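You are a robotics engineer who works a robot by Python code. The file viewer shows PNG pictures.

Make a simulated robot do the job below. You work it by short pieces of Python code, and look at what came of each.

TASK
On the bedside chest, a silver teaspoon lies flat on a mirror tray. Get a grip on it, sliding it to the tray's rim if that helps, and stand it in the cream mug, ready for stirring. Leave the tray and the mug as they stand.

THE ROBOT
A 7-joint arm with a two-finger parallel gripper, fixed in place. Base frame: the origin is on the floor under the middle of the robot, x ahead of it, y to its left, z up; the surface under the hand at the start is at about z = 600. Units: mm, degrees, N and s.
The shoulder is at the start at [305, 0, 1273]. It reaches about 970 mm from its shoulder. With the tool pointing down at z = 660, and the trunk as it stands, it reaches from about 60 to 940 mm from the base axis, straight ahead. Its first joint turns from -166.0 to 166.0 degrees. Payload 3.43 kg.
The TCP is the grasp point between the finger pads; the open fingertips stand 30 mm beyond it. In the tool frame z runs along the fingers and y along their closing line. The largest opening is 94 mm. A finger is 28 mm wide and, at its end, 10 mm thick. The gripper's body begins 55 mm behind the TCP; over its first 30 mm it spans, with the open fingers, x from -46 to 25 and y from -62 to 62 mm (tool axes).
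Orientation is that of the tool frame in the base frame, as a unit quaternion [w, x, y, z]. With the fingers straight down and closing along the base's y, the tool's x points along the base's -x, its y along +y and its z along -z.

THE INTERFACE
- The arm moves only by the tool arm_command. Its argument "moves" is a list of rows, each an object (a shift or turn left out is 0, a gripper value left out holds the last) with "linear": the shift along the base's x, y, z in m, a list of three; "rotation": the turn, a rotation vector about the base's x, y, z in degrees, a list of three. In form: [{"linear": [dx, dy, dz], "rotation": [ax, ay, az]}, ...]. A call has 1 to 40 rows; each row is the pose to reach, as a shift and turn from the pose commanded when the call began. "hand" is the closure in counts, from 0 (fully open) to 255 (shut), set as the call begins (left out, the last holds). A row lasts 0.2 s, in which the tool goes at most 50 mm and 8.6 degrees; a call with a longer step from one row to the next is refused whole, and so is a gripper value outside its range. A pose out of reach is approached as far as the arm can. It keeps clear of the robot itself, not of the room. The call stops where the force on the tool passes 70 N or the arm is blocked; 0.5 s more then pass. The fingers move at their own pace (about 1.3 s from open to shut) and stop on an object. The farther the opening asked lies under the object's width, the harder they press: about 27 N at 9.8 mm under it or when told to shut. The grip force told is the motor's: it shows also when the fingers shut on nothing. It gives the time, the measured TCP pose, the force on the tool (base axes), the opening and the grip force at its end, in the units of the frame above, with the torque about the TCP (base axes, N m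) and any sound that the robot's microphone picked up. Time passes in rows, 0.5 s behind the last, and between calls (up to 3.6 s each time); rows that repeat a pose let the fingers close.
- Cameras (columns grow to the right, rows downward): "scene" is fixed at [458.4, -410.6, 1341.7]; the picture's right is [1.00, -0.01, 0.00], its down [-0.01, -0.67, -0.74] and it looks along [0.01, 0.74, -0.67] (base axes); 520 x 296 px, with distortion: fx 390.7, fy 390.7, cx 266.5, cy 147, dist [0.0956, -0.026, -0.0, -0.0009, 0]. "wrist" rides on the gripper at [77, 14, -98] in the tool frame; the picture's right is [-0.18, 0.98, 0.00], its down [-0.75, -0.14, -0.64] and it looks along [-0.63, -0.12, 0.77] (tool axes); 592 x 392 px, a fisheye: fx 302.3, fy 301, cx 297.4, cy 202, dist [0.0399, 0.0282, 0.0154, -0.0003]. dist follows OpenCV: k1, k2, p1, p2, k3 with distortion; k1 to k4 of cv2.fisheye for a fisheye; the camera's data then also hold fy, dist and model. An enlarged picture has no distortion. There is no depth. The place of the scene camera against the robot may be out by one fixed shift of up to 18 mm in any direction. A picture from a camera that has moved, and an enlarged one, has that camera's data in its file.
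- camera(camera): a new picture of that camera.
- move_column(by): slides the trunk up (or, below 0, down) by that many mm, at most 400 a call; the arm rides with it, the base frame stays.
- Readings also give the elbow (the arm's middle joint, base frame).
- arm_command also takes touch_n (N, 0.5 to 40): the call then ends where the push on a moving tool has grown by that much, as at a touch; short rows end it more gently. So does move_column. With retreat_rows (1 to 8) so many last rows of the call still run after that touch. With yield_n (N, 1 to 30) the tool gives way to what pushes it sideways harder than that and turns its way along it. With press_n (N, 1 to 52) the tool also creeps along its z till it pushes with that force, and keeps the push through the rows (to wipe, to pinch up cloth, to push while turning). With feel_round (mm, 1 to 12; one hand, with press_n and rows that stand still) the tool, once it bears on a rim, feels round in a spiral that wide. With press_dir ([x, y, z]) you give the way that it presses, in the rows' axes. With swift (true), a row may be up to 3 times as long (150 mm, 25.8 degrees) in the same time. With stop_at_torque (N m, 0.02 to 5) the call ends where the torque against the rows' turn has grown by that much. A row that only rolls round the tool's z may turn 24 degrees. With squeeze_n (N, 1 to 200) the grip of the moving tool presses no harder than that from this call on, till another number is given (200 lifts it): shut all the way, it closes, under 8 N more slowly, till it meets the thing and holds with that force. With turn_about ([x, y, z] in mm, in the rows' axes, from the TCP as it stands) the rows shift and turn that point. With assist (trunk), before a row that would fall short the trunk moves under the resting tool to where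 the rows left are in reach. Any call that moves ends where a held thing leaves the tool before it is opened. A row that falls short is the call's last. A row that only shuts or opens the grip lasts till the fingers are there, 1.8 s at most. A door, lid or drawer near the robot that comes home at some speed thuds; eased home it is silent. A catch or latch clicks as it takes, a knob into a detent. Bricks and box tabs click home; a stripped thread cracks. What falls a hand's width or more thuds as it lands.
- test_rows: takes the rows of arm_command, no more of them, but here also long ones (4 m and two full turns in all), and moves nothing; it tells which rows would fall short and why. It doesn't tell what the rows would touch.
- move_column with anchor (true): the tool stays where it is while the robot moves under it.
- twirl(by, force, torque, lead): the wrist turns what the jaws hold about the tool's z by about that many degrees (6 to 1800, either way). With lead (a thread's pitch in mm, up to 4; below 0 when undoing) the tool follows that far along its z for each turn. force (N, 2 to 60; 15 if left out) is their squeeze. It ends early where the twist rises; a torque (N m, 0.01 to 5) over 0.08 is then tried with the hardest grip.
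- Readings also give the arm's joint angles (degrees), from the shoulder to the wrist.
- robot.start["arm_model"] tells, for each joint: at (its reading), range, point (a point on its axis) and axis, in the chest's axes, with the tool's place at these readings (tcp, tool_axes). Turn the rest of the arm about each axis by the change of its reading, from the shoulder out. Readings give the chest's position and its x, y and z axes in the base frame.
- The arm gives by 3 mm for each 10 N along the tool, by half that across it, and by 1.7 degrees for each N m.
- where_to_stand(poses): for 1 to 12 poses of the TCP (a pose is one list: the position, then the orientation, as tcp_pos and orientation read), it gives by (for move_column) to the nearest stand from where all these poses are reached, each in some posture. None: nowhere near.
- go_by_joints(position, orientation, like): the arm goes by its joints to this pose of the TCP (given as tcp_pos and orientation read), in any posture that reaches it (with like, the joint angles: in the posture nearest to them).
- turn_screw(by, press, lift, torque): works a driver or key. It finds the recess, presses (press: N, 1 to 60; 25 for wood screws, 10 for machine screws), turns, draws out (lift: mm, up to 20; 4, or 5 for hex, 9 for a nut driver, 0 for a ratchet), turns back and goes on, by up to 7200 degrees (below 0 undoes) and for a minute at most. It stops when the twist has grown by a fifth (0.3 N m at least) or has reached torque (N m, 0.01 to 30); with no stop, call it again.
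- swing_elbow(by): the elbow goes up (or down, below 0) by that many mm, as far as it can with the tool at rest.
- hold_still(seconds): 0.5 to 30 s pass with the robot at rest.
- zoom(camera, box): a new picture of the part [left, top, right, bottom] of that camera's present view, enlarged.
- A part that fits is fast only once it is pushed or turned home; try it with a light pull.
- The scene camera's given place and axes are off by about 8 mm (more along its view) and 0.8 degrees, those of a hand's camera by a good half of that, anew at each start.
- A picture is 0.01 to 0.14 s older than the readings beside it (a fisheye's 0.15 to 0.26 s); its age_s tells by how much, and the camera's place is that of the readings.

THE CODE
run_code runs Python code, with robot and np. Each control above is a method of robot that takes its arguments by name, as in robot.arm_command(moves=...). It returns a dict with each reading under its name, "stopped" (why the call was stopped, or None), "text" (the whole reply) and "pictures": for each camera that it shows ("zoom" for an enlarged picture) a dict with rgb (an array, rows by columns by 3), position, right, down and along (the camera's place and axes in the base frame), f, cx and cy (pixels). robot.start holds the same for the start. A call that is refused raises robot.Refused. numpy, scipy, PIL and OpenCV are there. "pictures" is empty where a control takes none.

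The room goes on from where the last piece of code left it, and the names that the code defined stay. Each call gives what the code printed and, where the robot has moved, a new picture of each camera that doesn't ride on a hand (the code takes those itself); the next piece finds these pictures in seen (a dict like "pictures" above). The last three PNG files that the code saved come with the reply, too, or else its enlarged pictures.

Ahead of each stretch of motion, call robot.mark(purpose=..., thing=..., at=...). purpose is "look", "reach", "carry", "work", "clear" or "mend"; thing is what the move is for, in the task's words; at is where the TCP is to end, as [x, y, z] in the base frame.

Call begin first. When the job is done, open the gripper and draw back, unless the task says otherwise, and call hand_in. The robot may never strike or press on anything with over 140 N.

Request:
begin()

```text
The code runs in /workdir/runs/start0.
t: 0.0
tcp_pos: [676.0, 169.8, 1014.2]
orientation: [-0.001, 0.0, 1.0, 0.001]
force: [-0.5, -0.4, 0.8]
torque: [-0.03, 0.01, 0.0]
width: 93.9
gripper_force: 0.0
joint angles: [33.7, 82.5, -93.8, 127.4, -98.3, 91.5, -86.2]
elbow: [658.3, -188.0, 1217.0]
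trunk travel left (down, up): [-388.0, 102.0]
chest position: [306.7, -0.3, 1271.3]
chest axes: [[1.0, -0.0004, -0.0016], [0.0004, 1.0, -0.0001], [0.0016, 0.0001, 1.0]]
at 0 s; pictures: scene
```

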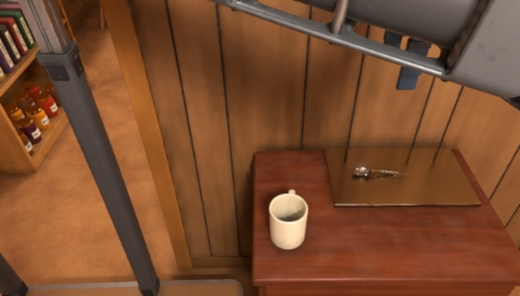

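```python
from PIL import Image
import json
print({k:v for k,v in robot.start.items() if k not in('pictures','text')})
def save(p,name,s=1):
    im=Image.fromarray(np.asarray(p['rgb']).astype(np.uint8))
    if s!=1: im=im.resize((im.width*s,im.height*s),Image.LANCZOS)
    im.save(name)
def meta(p): return {k:v for k,v in p.items() if k!='rgb'}
w0=robot.camera(camera='wrist')['pictures']['wrist']; save(w0,'w0.png',2); print(meta(w0))
z1=robot.zoom(camera='scene',box=[320,130,490,220])['pictures']['zoom']; save(z1,'z1.png'); print(meta(z1), z1['rgb'].shape)
z2=robot.zoom(camera='scene',box=[245,175,335,260])['pictures']['zoom']; save(z2,'z2.png'); print(meta(z2), z2['rgb'].shape)
```

```text
{'stopped': None, 't': 0.0, 'tcp_pos': [676.0, 169.8, 1014.2], 'orientation': [-0.001, 0.0, 1.0, 0.001], 'force': [-0.5, -0.4, 0.8], 'torque': [-0.03, 0.01, 0.0], 'width': 93.9, 'gripper_force': 0.0, 'joint angles': [33.7, 82.5, -93.8, 127.4, -98.3, 91.5, -86.2], 'elbow': [658.3, -188.0, 1217.0], 'trunk travel left (down, up)': [-388.0, 102.0], 'chest position': [306.7, -0.3, 1271.3], 'chest axes': [[1.0, -0.0004, -0.0016], [0.0004, 1.0, -0.0001], [0.0016, 0.0001, 1.0]], 'arm_model': {'at': [33.68, 82.48, -93.82, 127.37, -98.32, 91.53, -86.18], 'range': [[-164.0, 164.0], [-84.0, 124.0], [-147.0, 147.0], [2.0, 147.0], [-164.0, 164.0], [-115.0, 115.0], [-172.0, 172.0]], 'point': [[-2.2, -0.1, 101.3], [-2.0, -0.1, 1.3], [97.7, -66.5, -14.3], [351.7, -188.9, -53.4], [382.6, -72.2, -55.9], [366.4, 170.1, -49.4], [366.6, 170.1, -119.4]], 'axis': [[0.0016, 0.0001, -1.0], [-0.5546, -0.8321, -0.0009], [0.8252, -0.5498, -0.1297], [0.1441, -0.0171, 0.9894], [-0.0667, 0.9974, 0.027], [-0.9978, -0.0667, -0.0022], [0.0021, 0.0005, -1.0]], 'slides': [False, False, False, False, False, False, False],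 'tcp': [366.9, 170.2, -254.4], 'tool_axes': [[-1.0, 0.0, -0.0021], [0.0, 1.0, 0.0005], [0.0021, 0.0005, -1.0]]}}
{'position': array([ 597.6,  184. , 1112.9]), 'right': array([ 1.839e-01,  9.829e-01, -9.000e-04]), 'down': array([ 0.754 , -0.1405,  0.6417]), 'along': array([ 0.6306, -0.1187, -0.767 ]), 'f': 302.3, 'cx': 297.4, 'cy': 202.0, 'fy': 301.0, 'dist': array([ 0.0399,  0.0282,  0.0154, -0.0003]), 'model': 'fisheye', 'age_s': 0.248}
{'position': array([ 458.4, -410.6, 1341.7]), 'right': array([ 0.9999, -0.0129,  0.    ]), 'down': array([-0.0086, -0.6695, -0.7428]), 'along': array([ 0.0096,  0.7427, -0.6695]), 'f': 1234.2, 'cx': -168.5, 'cy': 59.6, 'age_s': 0.043} (295, 520, 3)
{'position': array([ 458.4, -410.6, 1341.7]), 'right': array([ 0.9999, -0.0129,  0.    ]), 'down': array([-0.0086, -0.6695, -0.7428]), 'along': array([ 0.0096,  0.7427, -0.6695]), 'f': 1369.7, 'cx': 177.7, 'cy': -97.8, 'age_s': 0.043} (295, 520, 3)
at 0 s; pictures: w0.png, z1.png, z2.png
```

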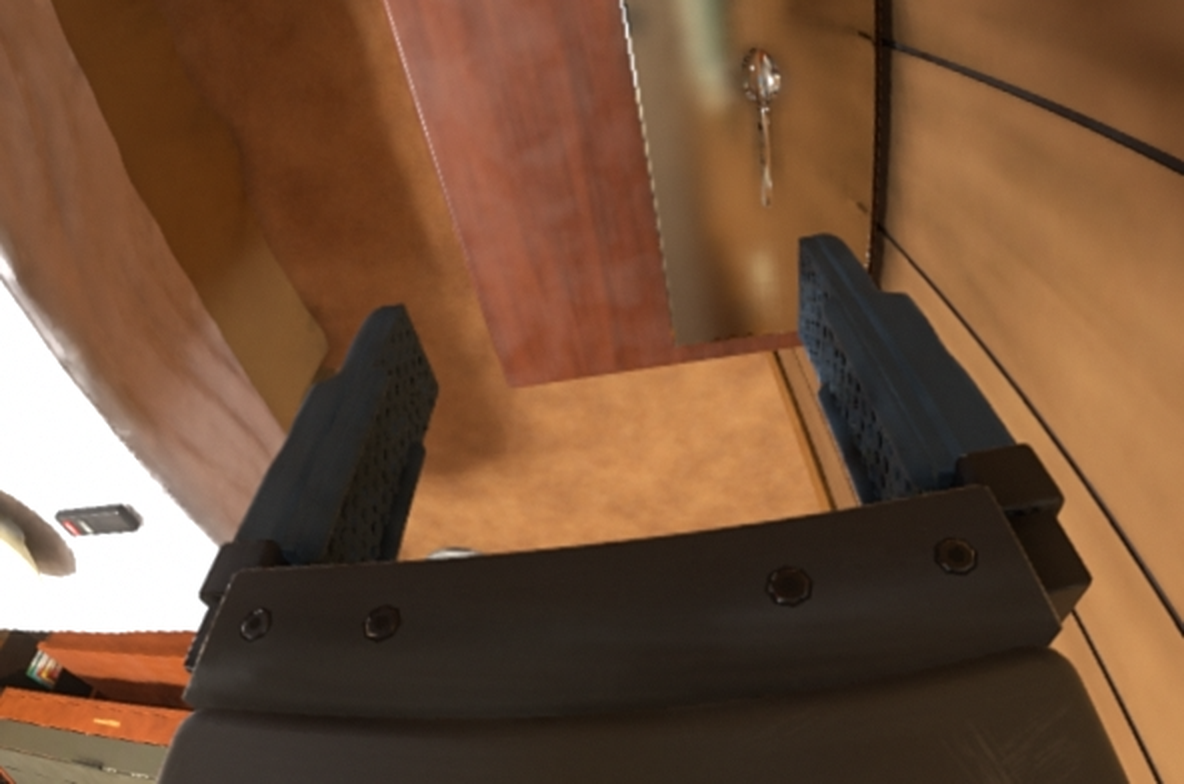

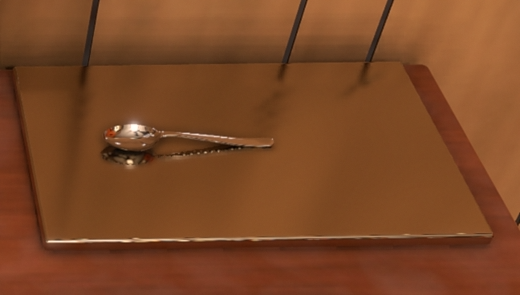

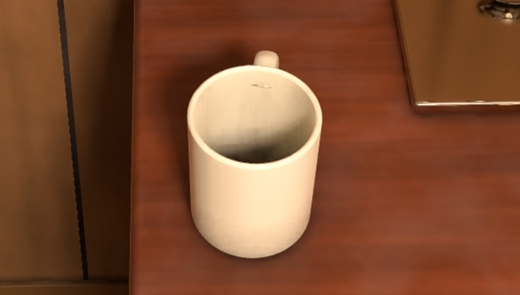

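```python
z3=robot.zoom(camera='scene',box=[340,150,427,199])['pictures']['zoom']; save(z3,'z3.png',2); print(meta(z3), z3['rgb'].shape)
z4=robot.zoom(camera='wrist',box=[310,10,450,115])['pictures']['zoom']; save(z4,'z4.png',2); print(meta(z4), z4['rgb'].shape)
z5=robot.zoom(camera='wrist',box=[180,0,480,210])['pictures']['zoom']; save(z5,'z5.png',2); print(meta(z5), z5['rgb'].shape)
s0=robot.start['pictures']['scene']; print(meta(s0))
```

```text
{'position': array([ 458.4, -410.6, 1341.7]), 'right': array([ 0.9999, -0.0129,  0.    ]), 'down': array([-0.0086, -0.6695, -0.7428]), 'along': array([ 0.0096,  0.7427, -0.6695]), 'f': 2364.9, 'cx': -440.7, 'cy': -18.1, 'age_s': 0.043} (295, 520, 3)
{'position': array([ 597.6,  184. , 1112.9]), 'right': array([ 1.839e-01,  9.829e-01, -9.000e-04]), 'down': array([ 0.754 , -0.1405,  0.6417]), 'along': array([ 0.6306, -0.1187, -0.767 ]), 'f': 1029.6, 'cx': -44.3, 'cy': 850.1, 'age_s': 0.248} (592, 592, 3)
{'position': array([ 597.6,  184. , 1112.9]), 'right': array([ 1.839e-01,  9.829e-01, -9.000e-04]), 'down': array([ 0.754 , -0.1405,  0.6417]), 'along': array([ 0.6306, -0.1187, -0.767 ]), 'f': 476.6, 'cx': 222.1, 'cy': 494.2, 'age_s': 0.248} (592, 592, 3)
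{'position': array([ 458.4, -410.6, 1341.7]), 'right': array([ 0.9999, -0.0129,  0.    ]), 'down': array([-0.0086, -0.6695, -0.7428]), 'along': array([ 0.0096,  0.7427, -0.6695]), 'f': 390.7, 'cx': 266.5, 'cy': 147.0, 'fy': 390.7, 'dist': array([ 0.0956, -0.026 , -0.    , -0.0009,  0.    ]), 'model': 'radial', 'age_s': 0.043}
at 0 s; pictures: z3.png, z4.png, z5.png
```

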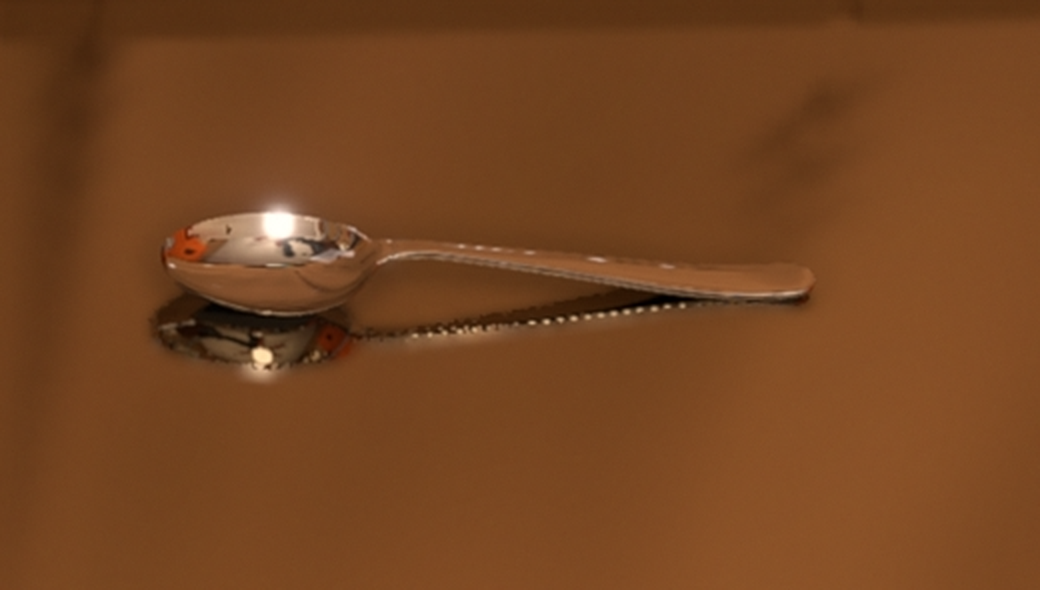

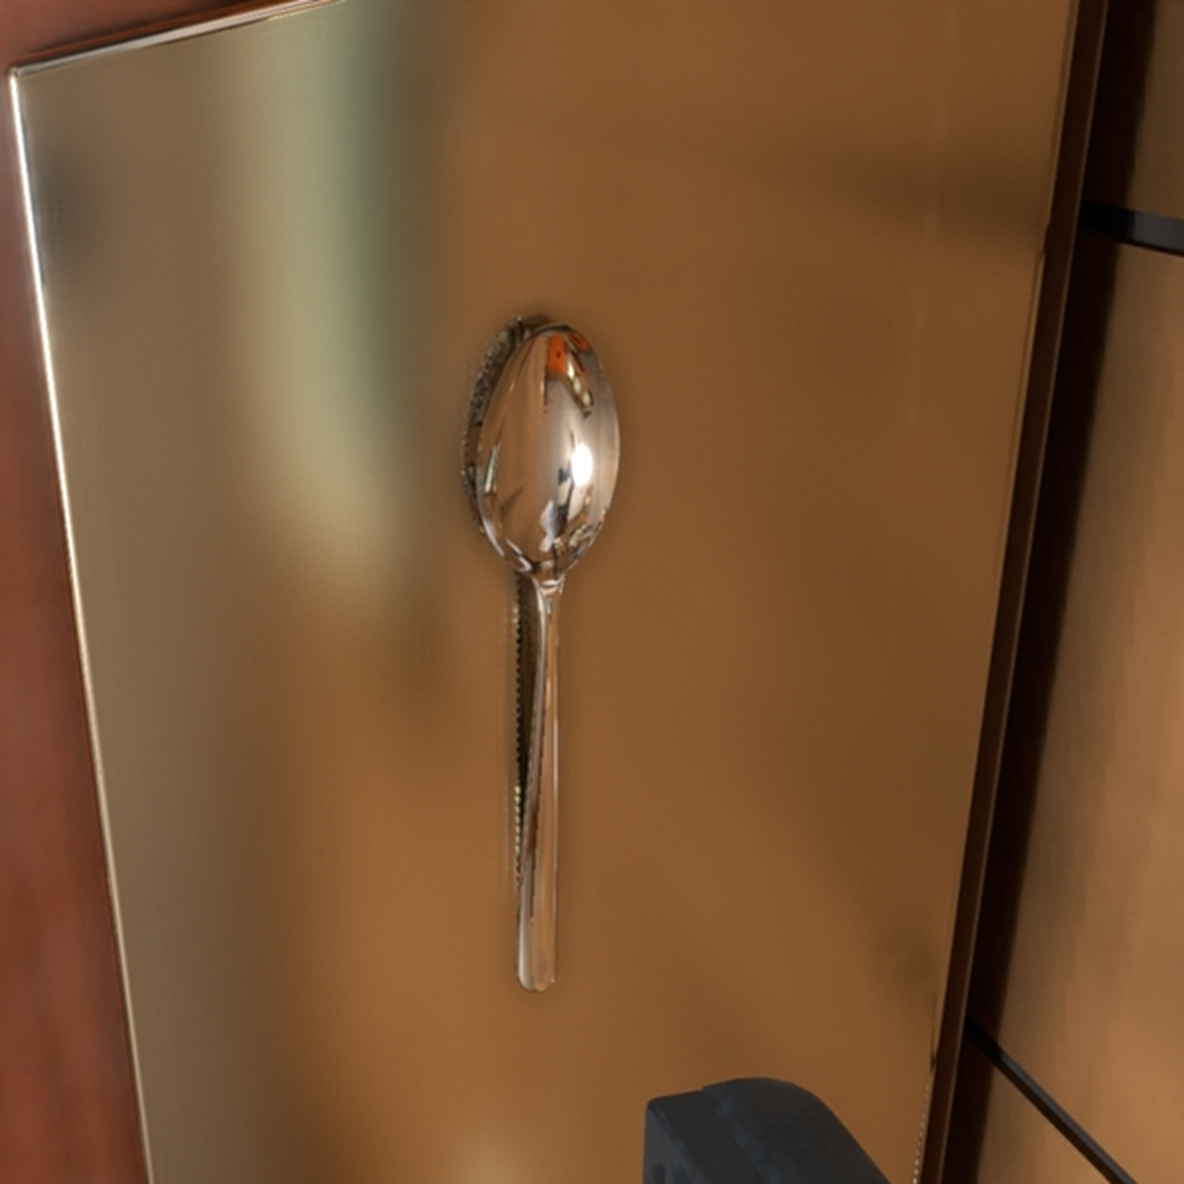

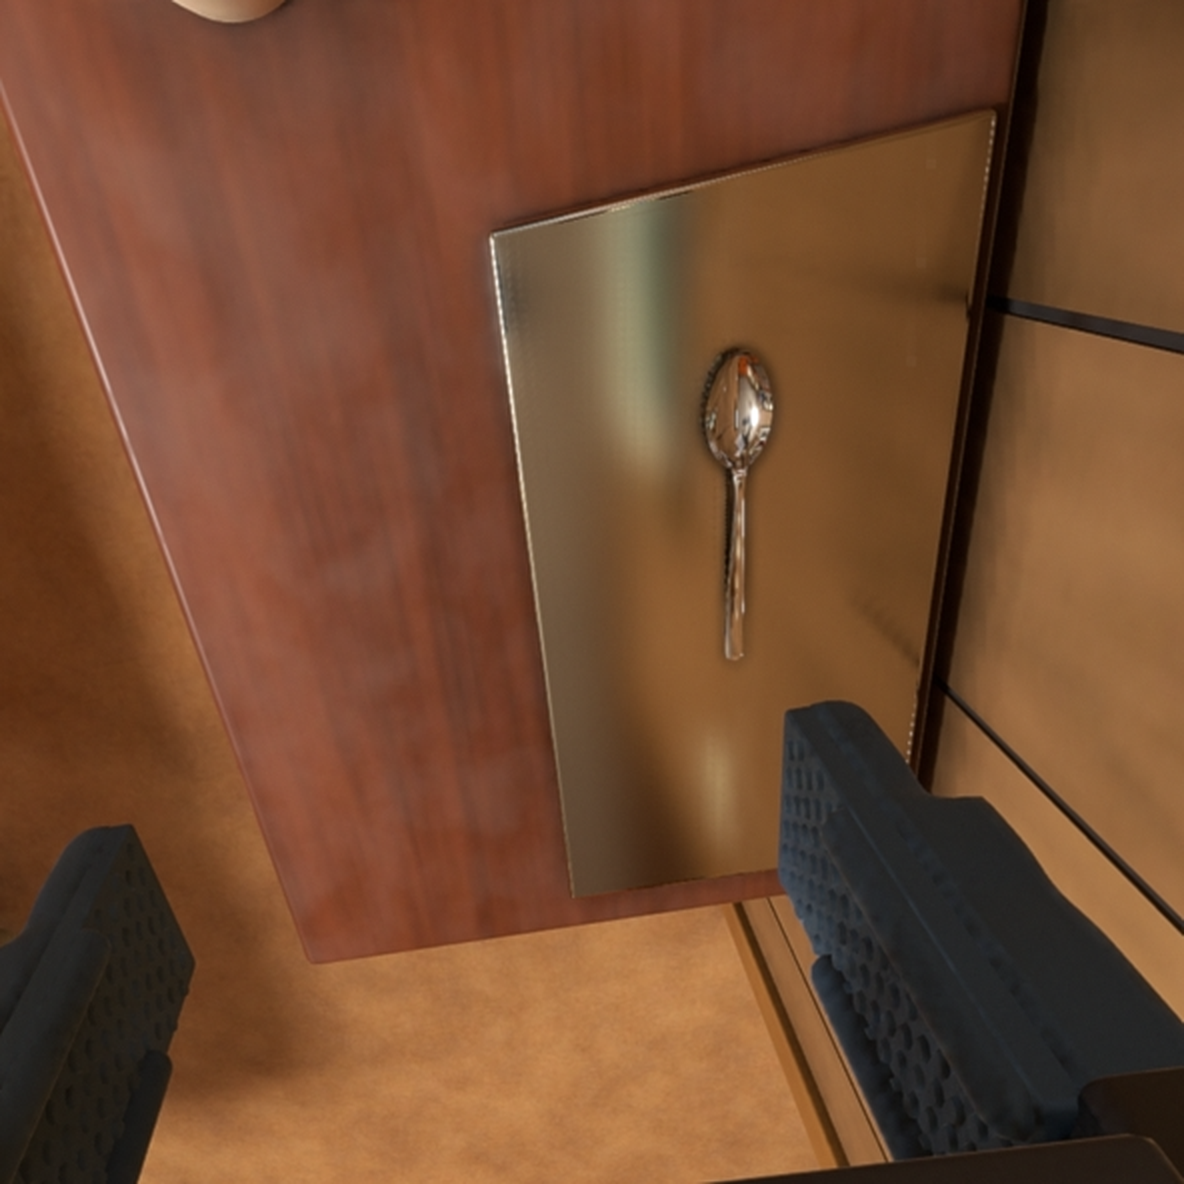

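```python
def ray(p,u,v,s=1):
    # pixel in picture shown at scale s
    u=(u+0.5)/s-0.5; v=(v+0.5)/s-0.5
    d=np.array(p['along'])+np.array(p['right'])*(u-p['cx'])/p['f']+np.array(p['down'])*(v-p['cy'])/p.get('fy',p['f'])
    return np.array(p['position'],float), d/np.linalg.norm(d)
def tri(*rays):
    A=np.zeros((3,3));b=np.zeros(3)
    for o,d in rays:
        M=np.eye(3)-np.outer(d,d);A+=M;b+=M@o
    x=np.linalg.solve(A,b)
    return np.round(x,1),[round(float(np.linalg.norm(np.cross(x-o,d))),1) for o,d in rays]
def onz(r,z):
    o,d=r; return np.round(o+d*(z-o[2])/d[2],1)
print('tip',tri(ray(z3,163,252,2),ray(z4,562,323,2)))
print('neck',tri(ray(z3,385,249,2),ray(z4,548,592,2)))
print('end',tri(ray(z3,815,281,2),ray(z4,535,991,2)))
print('tray FL',tri(ray(z1,45,242),ray(z5,492,234,2)))
print('tray FR',tri(ray(z1,493,235),ray(z5,573,897,2)))
print('tray BL',tri(ray(z1,14,67),ray(z5,996,110,2)))
z6=robot.zoom(camera='scene',box=[240,130,520,296])['pictures']['zoom']; save(z6,'z6.png',2); print(meta(z6))
z7=robot.zoom(camera='scene',box=[260,185,320,255])['pictures']['zoom']; save(z7,'z7.png',3); print(meta(z7))
```

```text
tip (array([683. , 301. , 615.4]), [8.9, 8.9])
neck (array([731.3, 299.3, 616.1]), [7.9, 7.9])
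end (array([827.8, 301.6, 600.5]), [8.4, 8.4])
tray FL (array([622.3, 198.6, 603.9]), [7.9, 7.9])
tray FR (array([971. , 201.1, 596.7]), [8.7, 8.7])
tray BL (array([621.7, 397. , 606.2]), [9.0, 9.0])
{'position': array([ 458.4, -410.6, 1341.7]), 'right': array([ 0.9999, -0.0129,  0.    ]), 'down': array([-0.0086, -0.6695, -0.7428]), 'along': array([ 0.0096,  0.7427, -0.6695]), 'f': 703.7, 'cx': 62.5, 'cy': 30.5, 'age_s': 0.043}
{'position': array([ 458.4, -410.6, 1341.7]), 'right': array([ 0.9999, -0.0129,  0.    ]), 'down': array([-0.0086, -0.6695, -0.7428]), 'along': array([ 0.0096,  0.7427, -0.6695]), 'f': 1665.3, 'cx': 160.1, 'cy': -161.8, 'age_s': 0.043}
at 0 s; pictures: z6.png, z7.png
```

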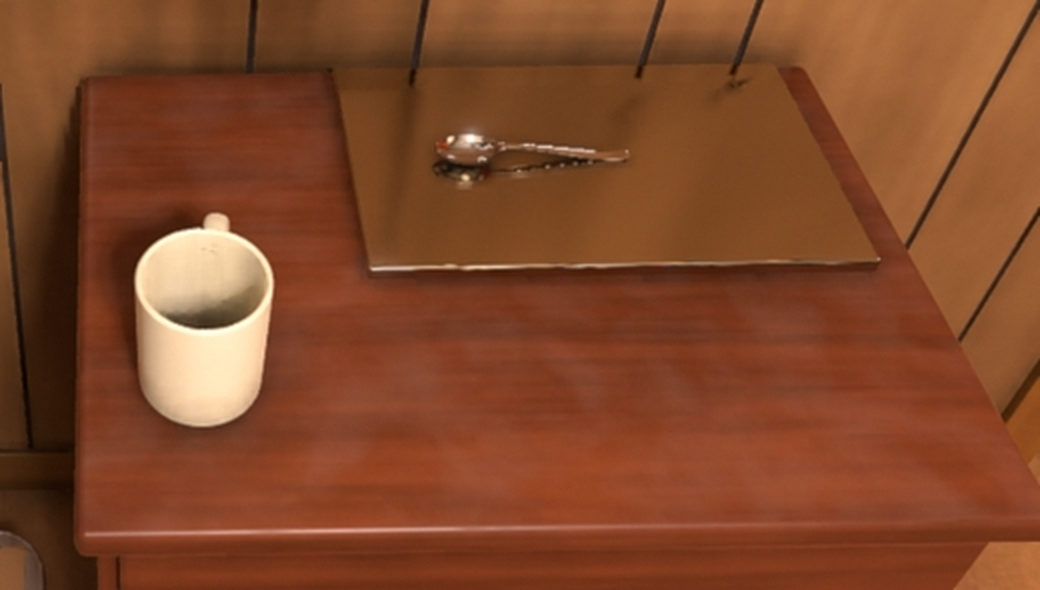

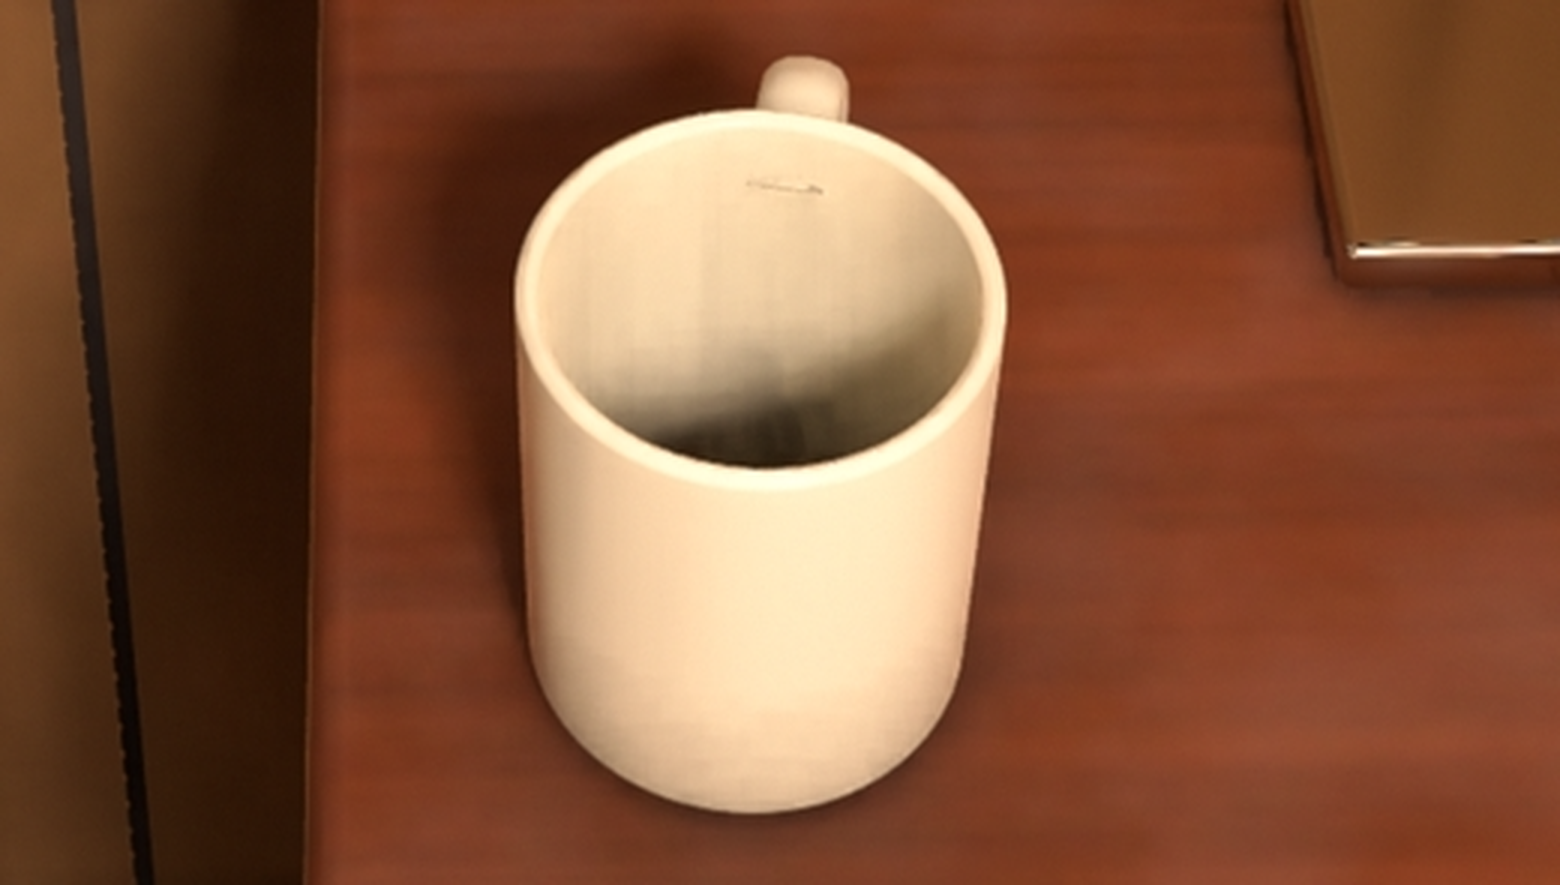

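```python
z8=robot.zoom(camera='wrist',box=[170,0,370,20])['pictures']['zoom']; save(z8,'z8.png',2); print(meta(z8))
z9=robot.zoom(camera='scene',box=[365,20,465,100])['pictures']['zoom']; save(z9,'z9.png',3); print(meta(z9))
z10=robot.zoom(camera='wrist',box=[130,100,500,290])['pictures']['zoom']; save(z10,'z10.png',2); print(meta(z10))
```

```text
{'position': array([ 597.6,  184. , 1112.9]), 'right': array([ 1.839e-01,  9.829e-01, -9.000e-04]), 'down': array([ 0.754 , -0.1405,  0.6417]), 'along': array([ 0.6306, -0.1187, -0.767 ]), 'f': 749.1, 'cx': 382.0, 'cy': 853.6, 'age_s': 0.248}
{'position': array([ 458.4, -410.6, 1341.7]), 'right': array([ 0.9999, -0.0129,  0.    ]), 'down': array([-0.0086, -0.6695, -0.7428]), 'along': array([ 0.0096,  0.7427, -0.6695]), 'f': 1457.4, 'cx': -283.6, 'cy': 466.7, 'age_s': 0.043}
{'position': array([ 597.6,  184. , 1112.9]), 'right': array([ 1.839e-01,  9.829e-01, -9.000e-04]), 'down': array([ 0.754 , -0.1405,  0.6417]), 'along': array([ 0.6306, -0.1187, -0.767 ]), 'f': 415.5, 'cx': 261.2, 'cy': 307.9, 'age_s': 0.248}
at 0 s; pictures: z8.png, z9.png, z10.png
```

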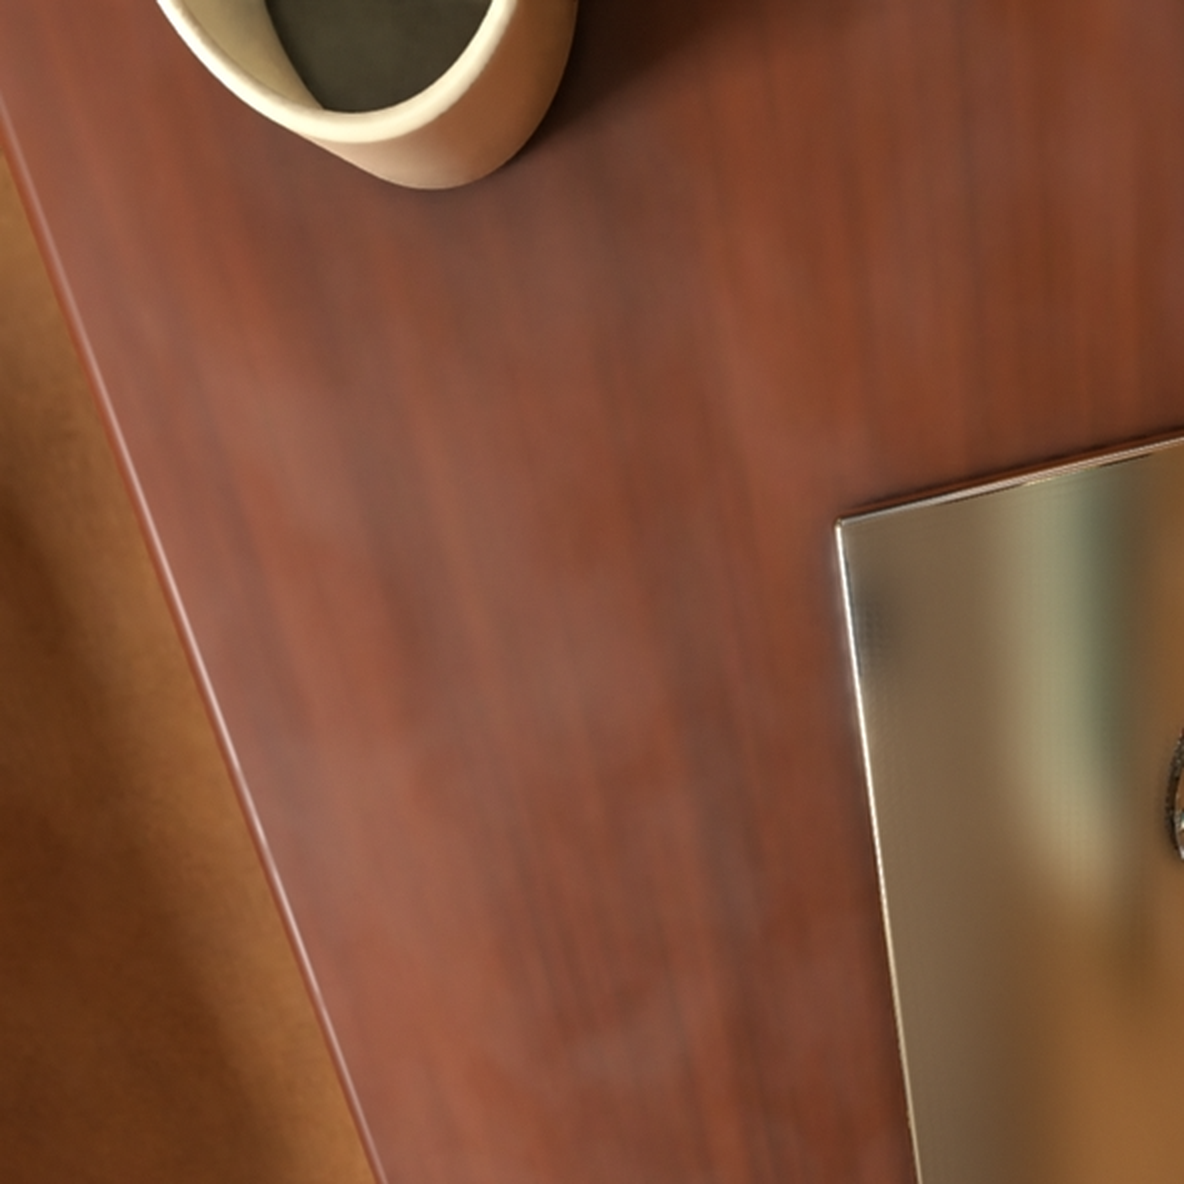

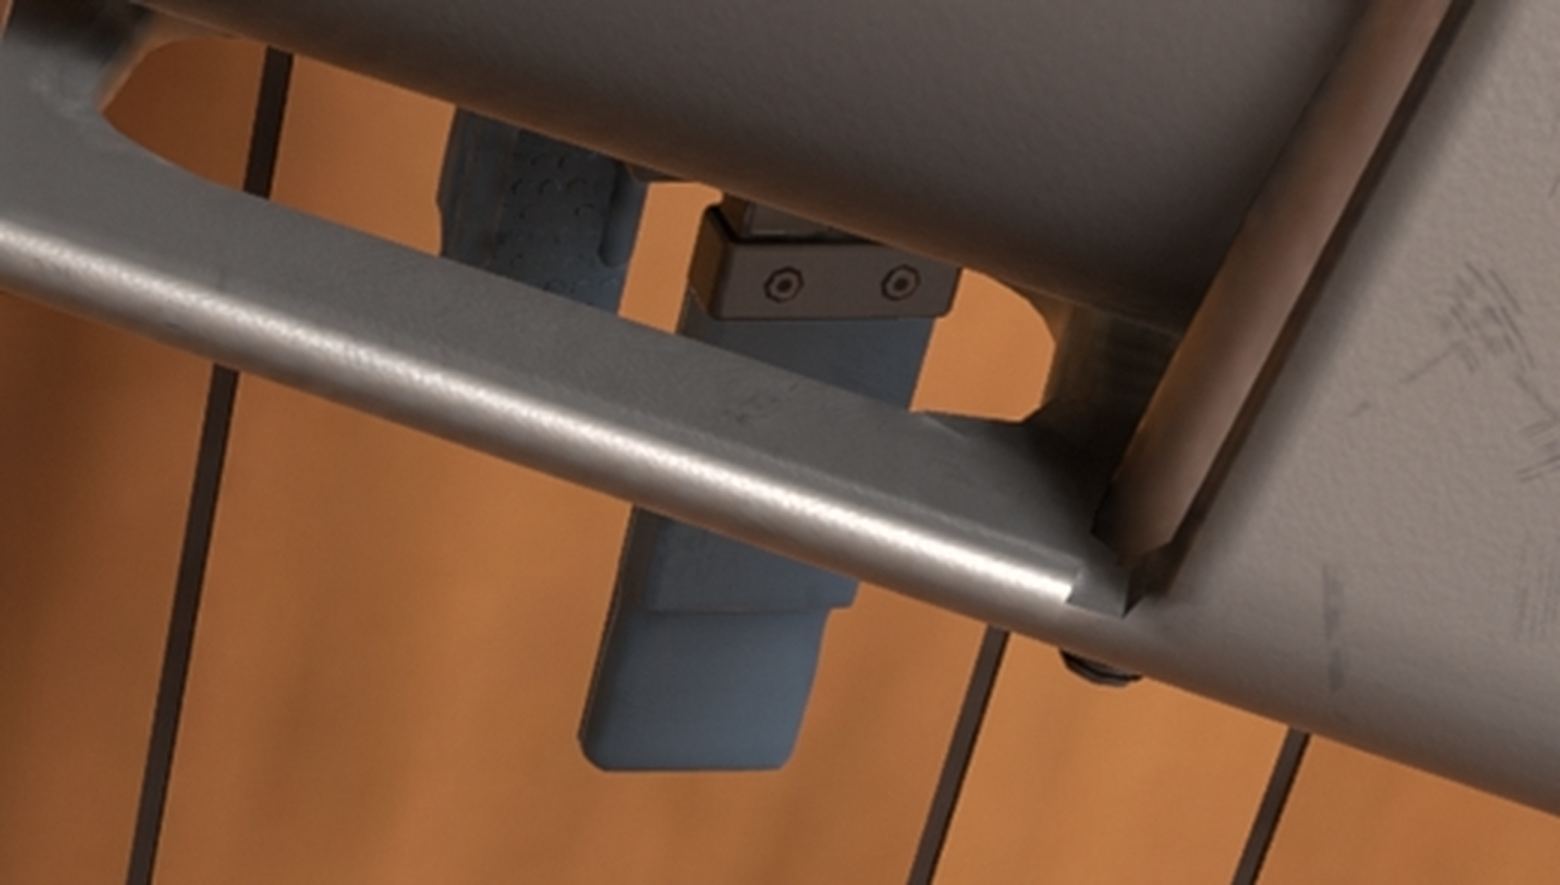

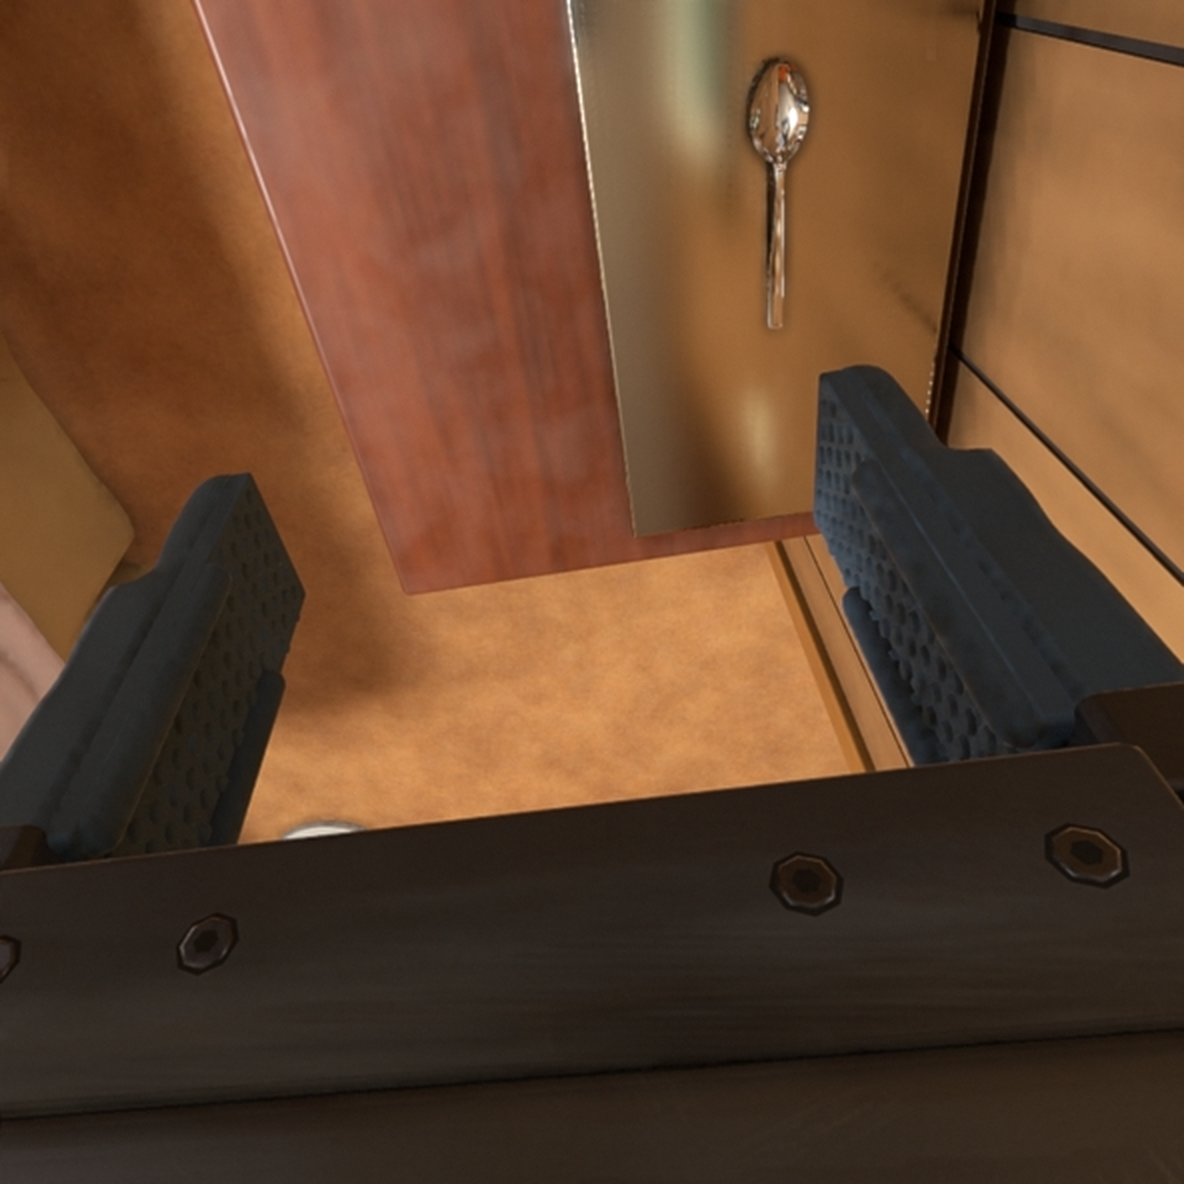

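```python
from scipy.spatial.transform import Rotation as Rot
from scipy.optimize import least_squares
def Rq(q): return Rot.from_quat([q[1],q[2],q[3],q[0]])
def qR(R): x=R.as_quat(); return [float(x[3]),float(x[0]),float(x[1]),float(x[2])]
def proj(p,X,s=1):
    d=np.array(X,float)-p['position']; z=d@p['along']
    u=p['cx']+p['f']*(d@p['right'])/z; v=p['cy']+p.get('fy',p['f'])*(d@p['down'])/z
    return np.array([(u+.5)*s-.5,(v+.5)*s-.5])
st=robot.start; P0=np.array(st['tcp_pos']); R0=Rq(st['orientation'])
for t in [(14,47,30),(-14,47,30),(14,-47,30),(-14,-47,30),(14,-57,30),(-14,-57,30)]:
    X=P0+R0.apply(t); print(t,np.round(X,1),proj(z10,X,2).round(),proj(z9,X,3).round())
for uv in [(821,373),(815,522),(248,473),(305,598)]:
    o,d=ray(z10,*uv,2); X=onz((o,d),P0[2]-30); print(uv,R0.inv().apply(X-P0).round(1))
for uv in [(580,740),(605,771),(782,769),(795,750)]:
    o,d=ray(z9,*uv,3); 
    for yy in (-47,-55):
        X=o+d*(P0[1]+yy-o[1])/d[1]; print(uv,(X-P0).round(1))
for z in (690,700,710):
    pts=[onz(ray(z7,*uv,3),z) for uv in [(515,295),(1007,305),(760,109),(765,492)]]
    print(z,pts)
print(onz(ray(z7,750,813,3),600))
for n,uv,z in [('tip',(562,323),618),('neck',(548,592),620),('end',(535,991),607)]: print(n,onz(ray(z4,*uv,2),z))
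for uv in [(492,234),(573,897),(996,110),(310,963),(0,100)]: print(onz(ray(z5,*uv,2),605))
for uv in [(160,0),(230,85),(300,133),(370,142),(450,100),(517,0)]: print(onz(ray(z8,*uv,2),700))
for uv in [(400,183),(440,189),(500,165),(550,105),(578,10)]: print(onz(ray(z8,*uv,2),603))
```

```text
(14, 47, 30) [661.9 216.9 984.3] [795. 379.] [358. 434.]
(-14, 47, 30) [689.9 216.9 984.3] [791. 521.] [531. 434.]
(14, -47, 30) [661.9 122.9 984.1] [250. 472.] [499. 761.]
(-14, -47, 30) [689.9 122.9 984.1] [305. 594.] [690. 760.]
(14, -57, 30) [661.9 112.9 984.1] [197. 481.] [515. 800.]
(-14, -57, 30) [689.9 112.9 984.1] [258. 601.] [709. 799.]
(821, 373) [14.2 51.2 30.1]
(815, 522) [-15.1  51.3  30.1]
(248, 473) [ 13.8 -47.5  29.9]
(305, 598) [-14.9 -47.4  29.9]
(580, 740) [ -3.  -47.  -26.4]
(580, 740) [ -6.2 -55.  -21.1]
(605, 771) [  1.9 -47.  -31.8]
(605, 771) [ -1.4 -55.  -26.5]
(782, 769) [ 27.8 -47.  -31.7]
(782, 769) [ 24.1 -55.  -26.3]
(795, 750) [ 28.9 -47.  -28.4]
(795, 750) [ 25.2 -55.  -23.1]
690 [array([470.8, 118.9, 690. ]), array([552.4, 115.8, 690. ]), array([513.8, 159.2, 690. ]), array([510.2,  78.3, 690. ])]
700 [array([470.7, 110.8, 700. ]), array([550.9, 107.7, 700. ]), array([512.9, 150.4, 700. ]), array([509.4,  70.8, 700. ])]
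710 [array([470.5, 102.7, 710. ]), array([549.5,  99.6, 710. ]), array([512.1, 141.7, 710. ]), array([508.6,  63.3, 710. ])]
[511.  78. 600.]
tip [673.8 302.1 618. ]
neck [722.3 299.4 620. ]
end [815.8 300.3 607. ]
[614.6 200.5 605. ]
[954.6 200.6 605. ]
[613.2 400.5 605. ]
[975.9  19.7 605. ]
[538.7  18.  605. ]
[514.1  86.1 700. ]
[526.5  94.4 700. ]
[534.9 105.  700. ]
[538.5 117.7 700. ]
[536.  134.6 700. ]
[526.2 150.7 700. ]
[532.4 106.8 603. ]
[535.2 115.9 603. ]
[533.9 131.3 603. ]
[526.6 145.7 603. ]
[513.4 156.1 603. ]
at 0 s; pictures: none, as the robot has not moved
```

```python
Rdown=Rq([0,0,1,0])
def Rt(a,yaw=0): return Rot.from_euler('z',yaw,degrees=True)*Rot.from_euler('y',a,degrees=True)*Rdown
def pose(P,R): return [float(x) for x in P]+qR(R)
a=27
Rg=Rt(a); Pg=np.array([776,300,606])-Rg.apply([-14,0,30]); print(Pg)
print(robot.where_to_stand(poses=[pose(Pg,Rg)])['text'])
for yaw in (0,20,45,70,90):
    Rp=Rt(-50,yaw); Pp=np.array([498,114,690])+Rot.from_euler('z',yaw,degrees=True).apply([14,0,0])-Rp.apply([14,0,30])
    print(yaw,Pp.round(),robot.where_to_stand(poses=[pose(Pg,Rg),pose(Pp,Rp),pose(Pp+[0,0,110],Rp)])['text'])
    def row(P,R): return {'linear':[float(x) for x in (P-P0)/1000],'rotation':[float(x) for x in (R*R0.inv()).as_rotvec(degrees=True)]}
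    print(robot.test_rows(moves=[row(Pg+[0,0,80],Rg),row(Pg,Rg),row(Pg+[0,0,80],Rg),row(Pp+[0,0,110],Rp),row(Pp,Rp)])['text'])
im=Image.fromarray(z3['rgb'].astype(np.uint8)).crop((170,100,420,190)).resize((1500,540),Image.BICUBIC); im.save('c.png')
```

```text
[777.14562365 300.         639.08606272]
by: -300.0
0 [498. 114. 720.] by: None
would fall short: row 2, 4, 5 (row 2: the arm is stretched; short by 28.0 mm and 0.0 degrees; another posture of the arm reaches the last pose; with assist the robot looks for a place from which the rows are in reach)
20 [498. 114. 720.] by: None
would fall short: row 2, 4, 5 (row 2: the arm is stretched; short by 28.0 mm and 0.0 degrees; another posture of the arm reaches the last pose; with assist the robot looks for a place from which the rows are in reach)
45 [498. 114. 720.] by: None
would fall short: row 2, 4, 5 (row 2: the arm is stretched; short by 28.0 mm and 0.0 degrees; another posture of the arm reaches the last pose; with assist the robot looks for a place from which the rows are in reach)
70 [498. 114. 720.] by: None
would fall short: row 2, 4, 5 (row 2: the arm is stretched; short by 28.0 mm and 0.0 degrees; another posture of the arm reaches the last pose; with assist the robot looks for a place from which the rows are in reach)
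90 [498. 114. 720.] by: None
would fall short: row 2, 4, 5 (row 2: the arm is stretched; short by 28.0 mm and 0.0 degrees; another posture of the arm reaches the last pose; with assist the robot looks for a place from which the rows are in reach)
at 0 s; pictures: scene, c.png
```

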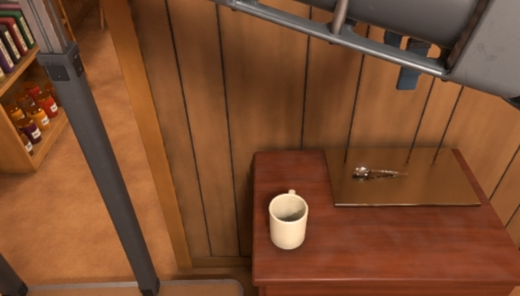

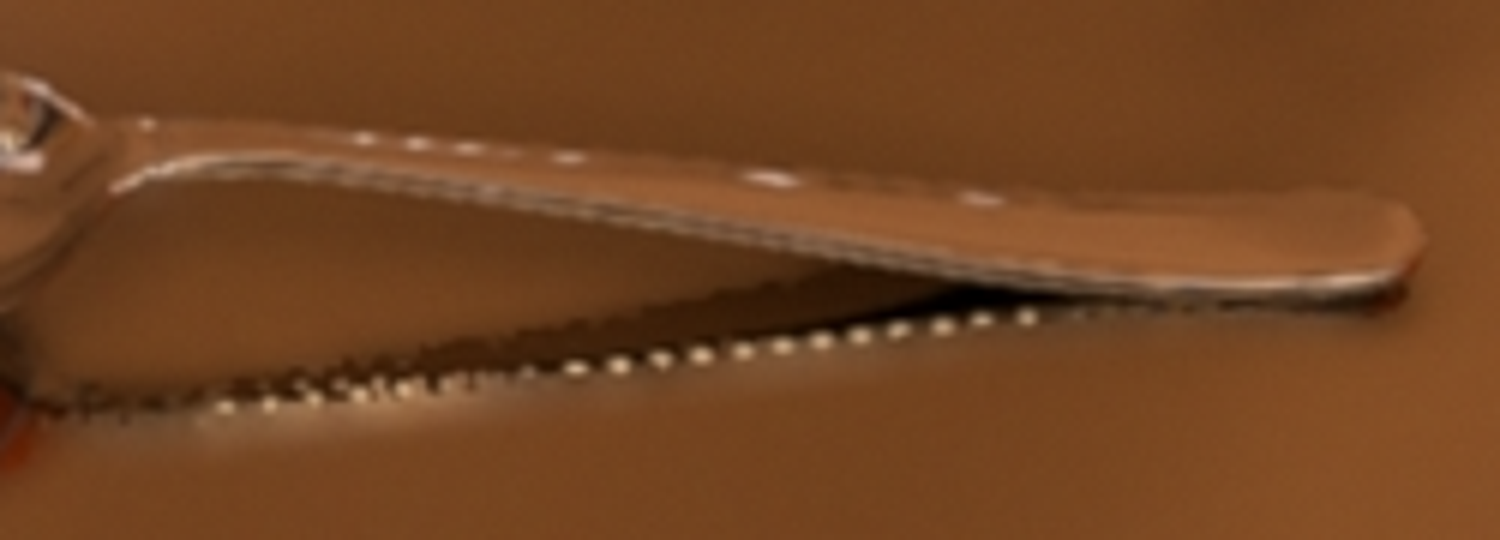

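```python
am=st['arm_model']; at=np.array(am['at']); rng=np.array(am['range']); pts=np.array(am['point']); axs=np.array(am['axis']); axs/=np.linalg.norm(axs,axis=1)[:,None]
C0=np.array(st['chest position']); CA=np.array(st['chest axes']).T
def fk(q,dz=0):
    R=np.eye(3); t=np.zeros(3); js=[]
    for i in range(7):
        js.append(R@pts[i]+t)
        Ri=Rot.from_rotvec(axs[i]*np.radians(q[i]-at[i])).as_matrix()
        t=R@(pts[i]-Ri@pts[i])+t; R=R@Ri
    c=C0+[0,0,dz]
    return CA@(R@np.array(am['tcp'])+t)+c, CA@R@np.array(am['tool_axes']).T, [CA@j+c for j in js]
print(fk(at)[0])
def ik(P,R,q0,dz=0):
    def f(q):
        p,M,_=fk(q,dz)
        return np.r_[p-P,5*(Rot.from_matrix(M)*R.inv()).as_rotvec(degrees=True),0.03*(q-q0)]
    r=least_squares(f,np.clip(q0,rng[:,0]+.1,rng[:,1]-.1),bounds=(rng[:,0],rng[:,1]))
    return r.x,np.linalg.norm(r.fun[:6])
for tilt in (-35,-50):
  for yaw in (0,30,60,90,120,150):
    Rp=Rt(tilt,yaw); Pp=np.array([498,114,722.])
    print(tilt,yaw,robot.where_to_stand(poses=[pose(Pp,Rp),pose(Pp+[0,0,110],Rp)])['text'],'|',robot.test_rows(moves=[row(Pg+[0,0,80],Rg),row(Pp+[0,0,110],Rp),row(Pp,Rp)])['text'])
```

```text
[ 673.26104  169.7278  1016.29594]
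-35 0 by: 0.0 | would fall short: row 2, 3 (row 2: joint 3, 5 at its end (1 is at the shoulder); short by 29.0 mm and 5.0 degrees; another posture of the arm reaches the last pose; with assist the robot looks for a place from which the rows are in reach)
-35 30 by: 100.0 | would fall short: row 2, 3 (row 2: joint 5 at its end (1 is at the shoulder); short by 74.0 mm and 15.0 degrees; another posture of the arm reaches the last pose; with assist the robot looks for a place from which the rows are in reach)
-35 60 by: 0.0 | would fall short: row 2, 3 (row 2: joint 3, 4, 5 at its end (1 is at the shoulder); short by 20.0 mm and 5.0 degrees; another posture of the arm reaches the last pose; with assist the robot looks for a place from which the rows are in reach)
-35 90 by: 0.0 | would fall short: row 3 (row 3: joint 3, 7 at its end (1 is at the shoulder); short by 86.0 mm and 0.0 degrees; another posture of the arm reaches the last pose; with assist the robot looks for a place from which the rows are in reach)
-35 120 by: 0.0 | would fall short: row 2, 3 (row 2: joint 3, 7 at its end (1 is at the shoulder); short by 42.0 mm and 16.0 degrees; another posture of the arm reaches the last pose; with assist the robot looks for a place from which the rows are in reach)
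-35 150 by: 0.0 | would fall short: row 2, 3 (row 2: joint 7 at its end (1 is at the shoulder); short by 187.0 mm and 82.0 degrees; another posture of the arm reaches the last pose; with assist the robot looks for a place from which the rows are in reach)
-50 0 by: 0.0 | would fall short: row 2, 3 (row 2: joint 3, 5 at its end (1 is at the shoulder); short by 66.0 mm and 15.0 degrees; another posture of the arm reaches the last pose; with assist the robot looks for a place from which the rows are in reach)
-50 30 by: 0.0 | would fall short: row 2, 3 (row 2: joint 5 at its end (1 is at the shoulder); short by 118.0 mm and 28.0 degrees; another posture of the arm reaches the last pose; with assist the robot looks for a place from which the rows are in reach)
-50 60 by: 0.0 | would fall short: row 2, 3 (row 2: joint 3, 5 at its end (1 is at the shoulder); short by 55.0 mm and 15.0 degrees; another posture of the arm reaches the last pose; with assist the robot looks for a place from which the rows are in reach)
-50 90 by: 0.0 | would fall short: row 2, 3 (row 2: joint 3, 7 at its end (1 is at the shoulder); short by 21.0 mm and 7.0 degrees; another posture of the arm reaches the last pose; with assist the robot looks for a place from which the rows are in reach)
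-50 120 by: 0.0 | would fall short: row 2, 3 (row 2: joint 3, 7 at its end (1 is at the shoulder); short by 81.0 mm and 31.0 degrees; another posture of the arm reaches the last pose; with assist the robot looks for a place from which the rows are in reach)
-50 150 by: 0.0 | would fall short: row 2, 3 (row 2: joint 7 at its end (1 is at the shoulder); short by 203.0 mm and 90.0 degrees; another posture of the arm reaches the last pose; with assist the robot looks for a place from which the rows are in reach)
at 0 s; pictures: scene
```

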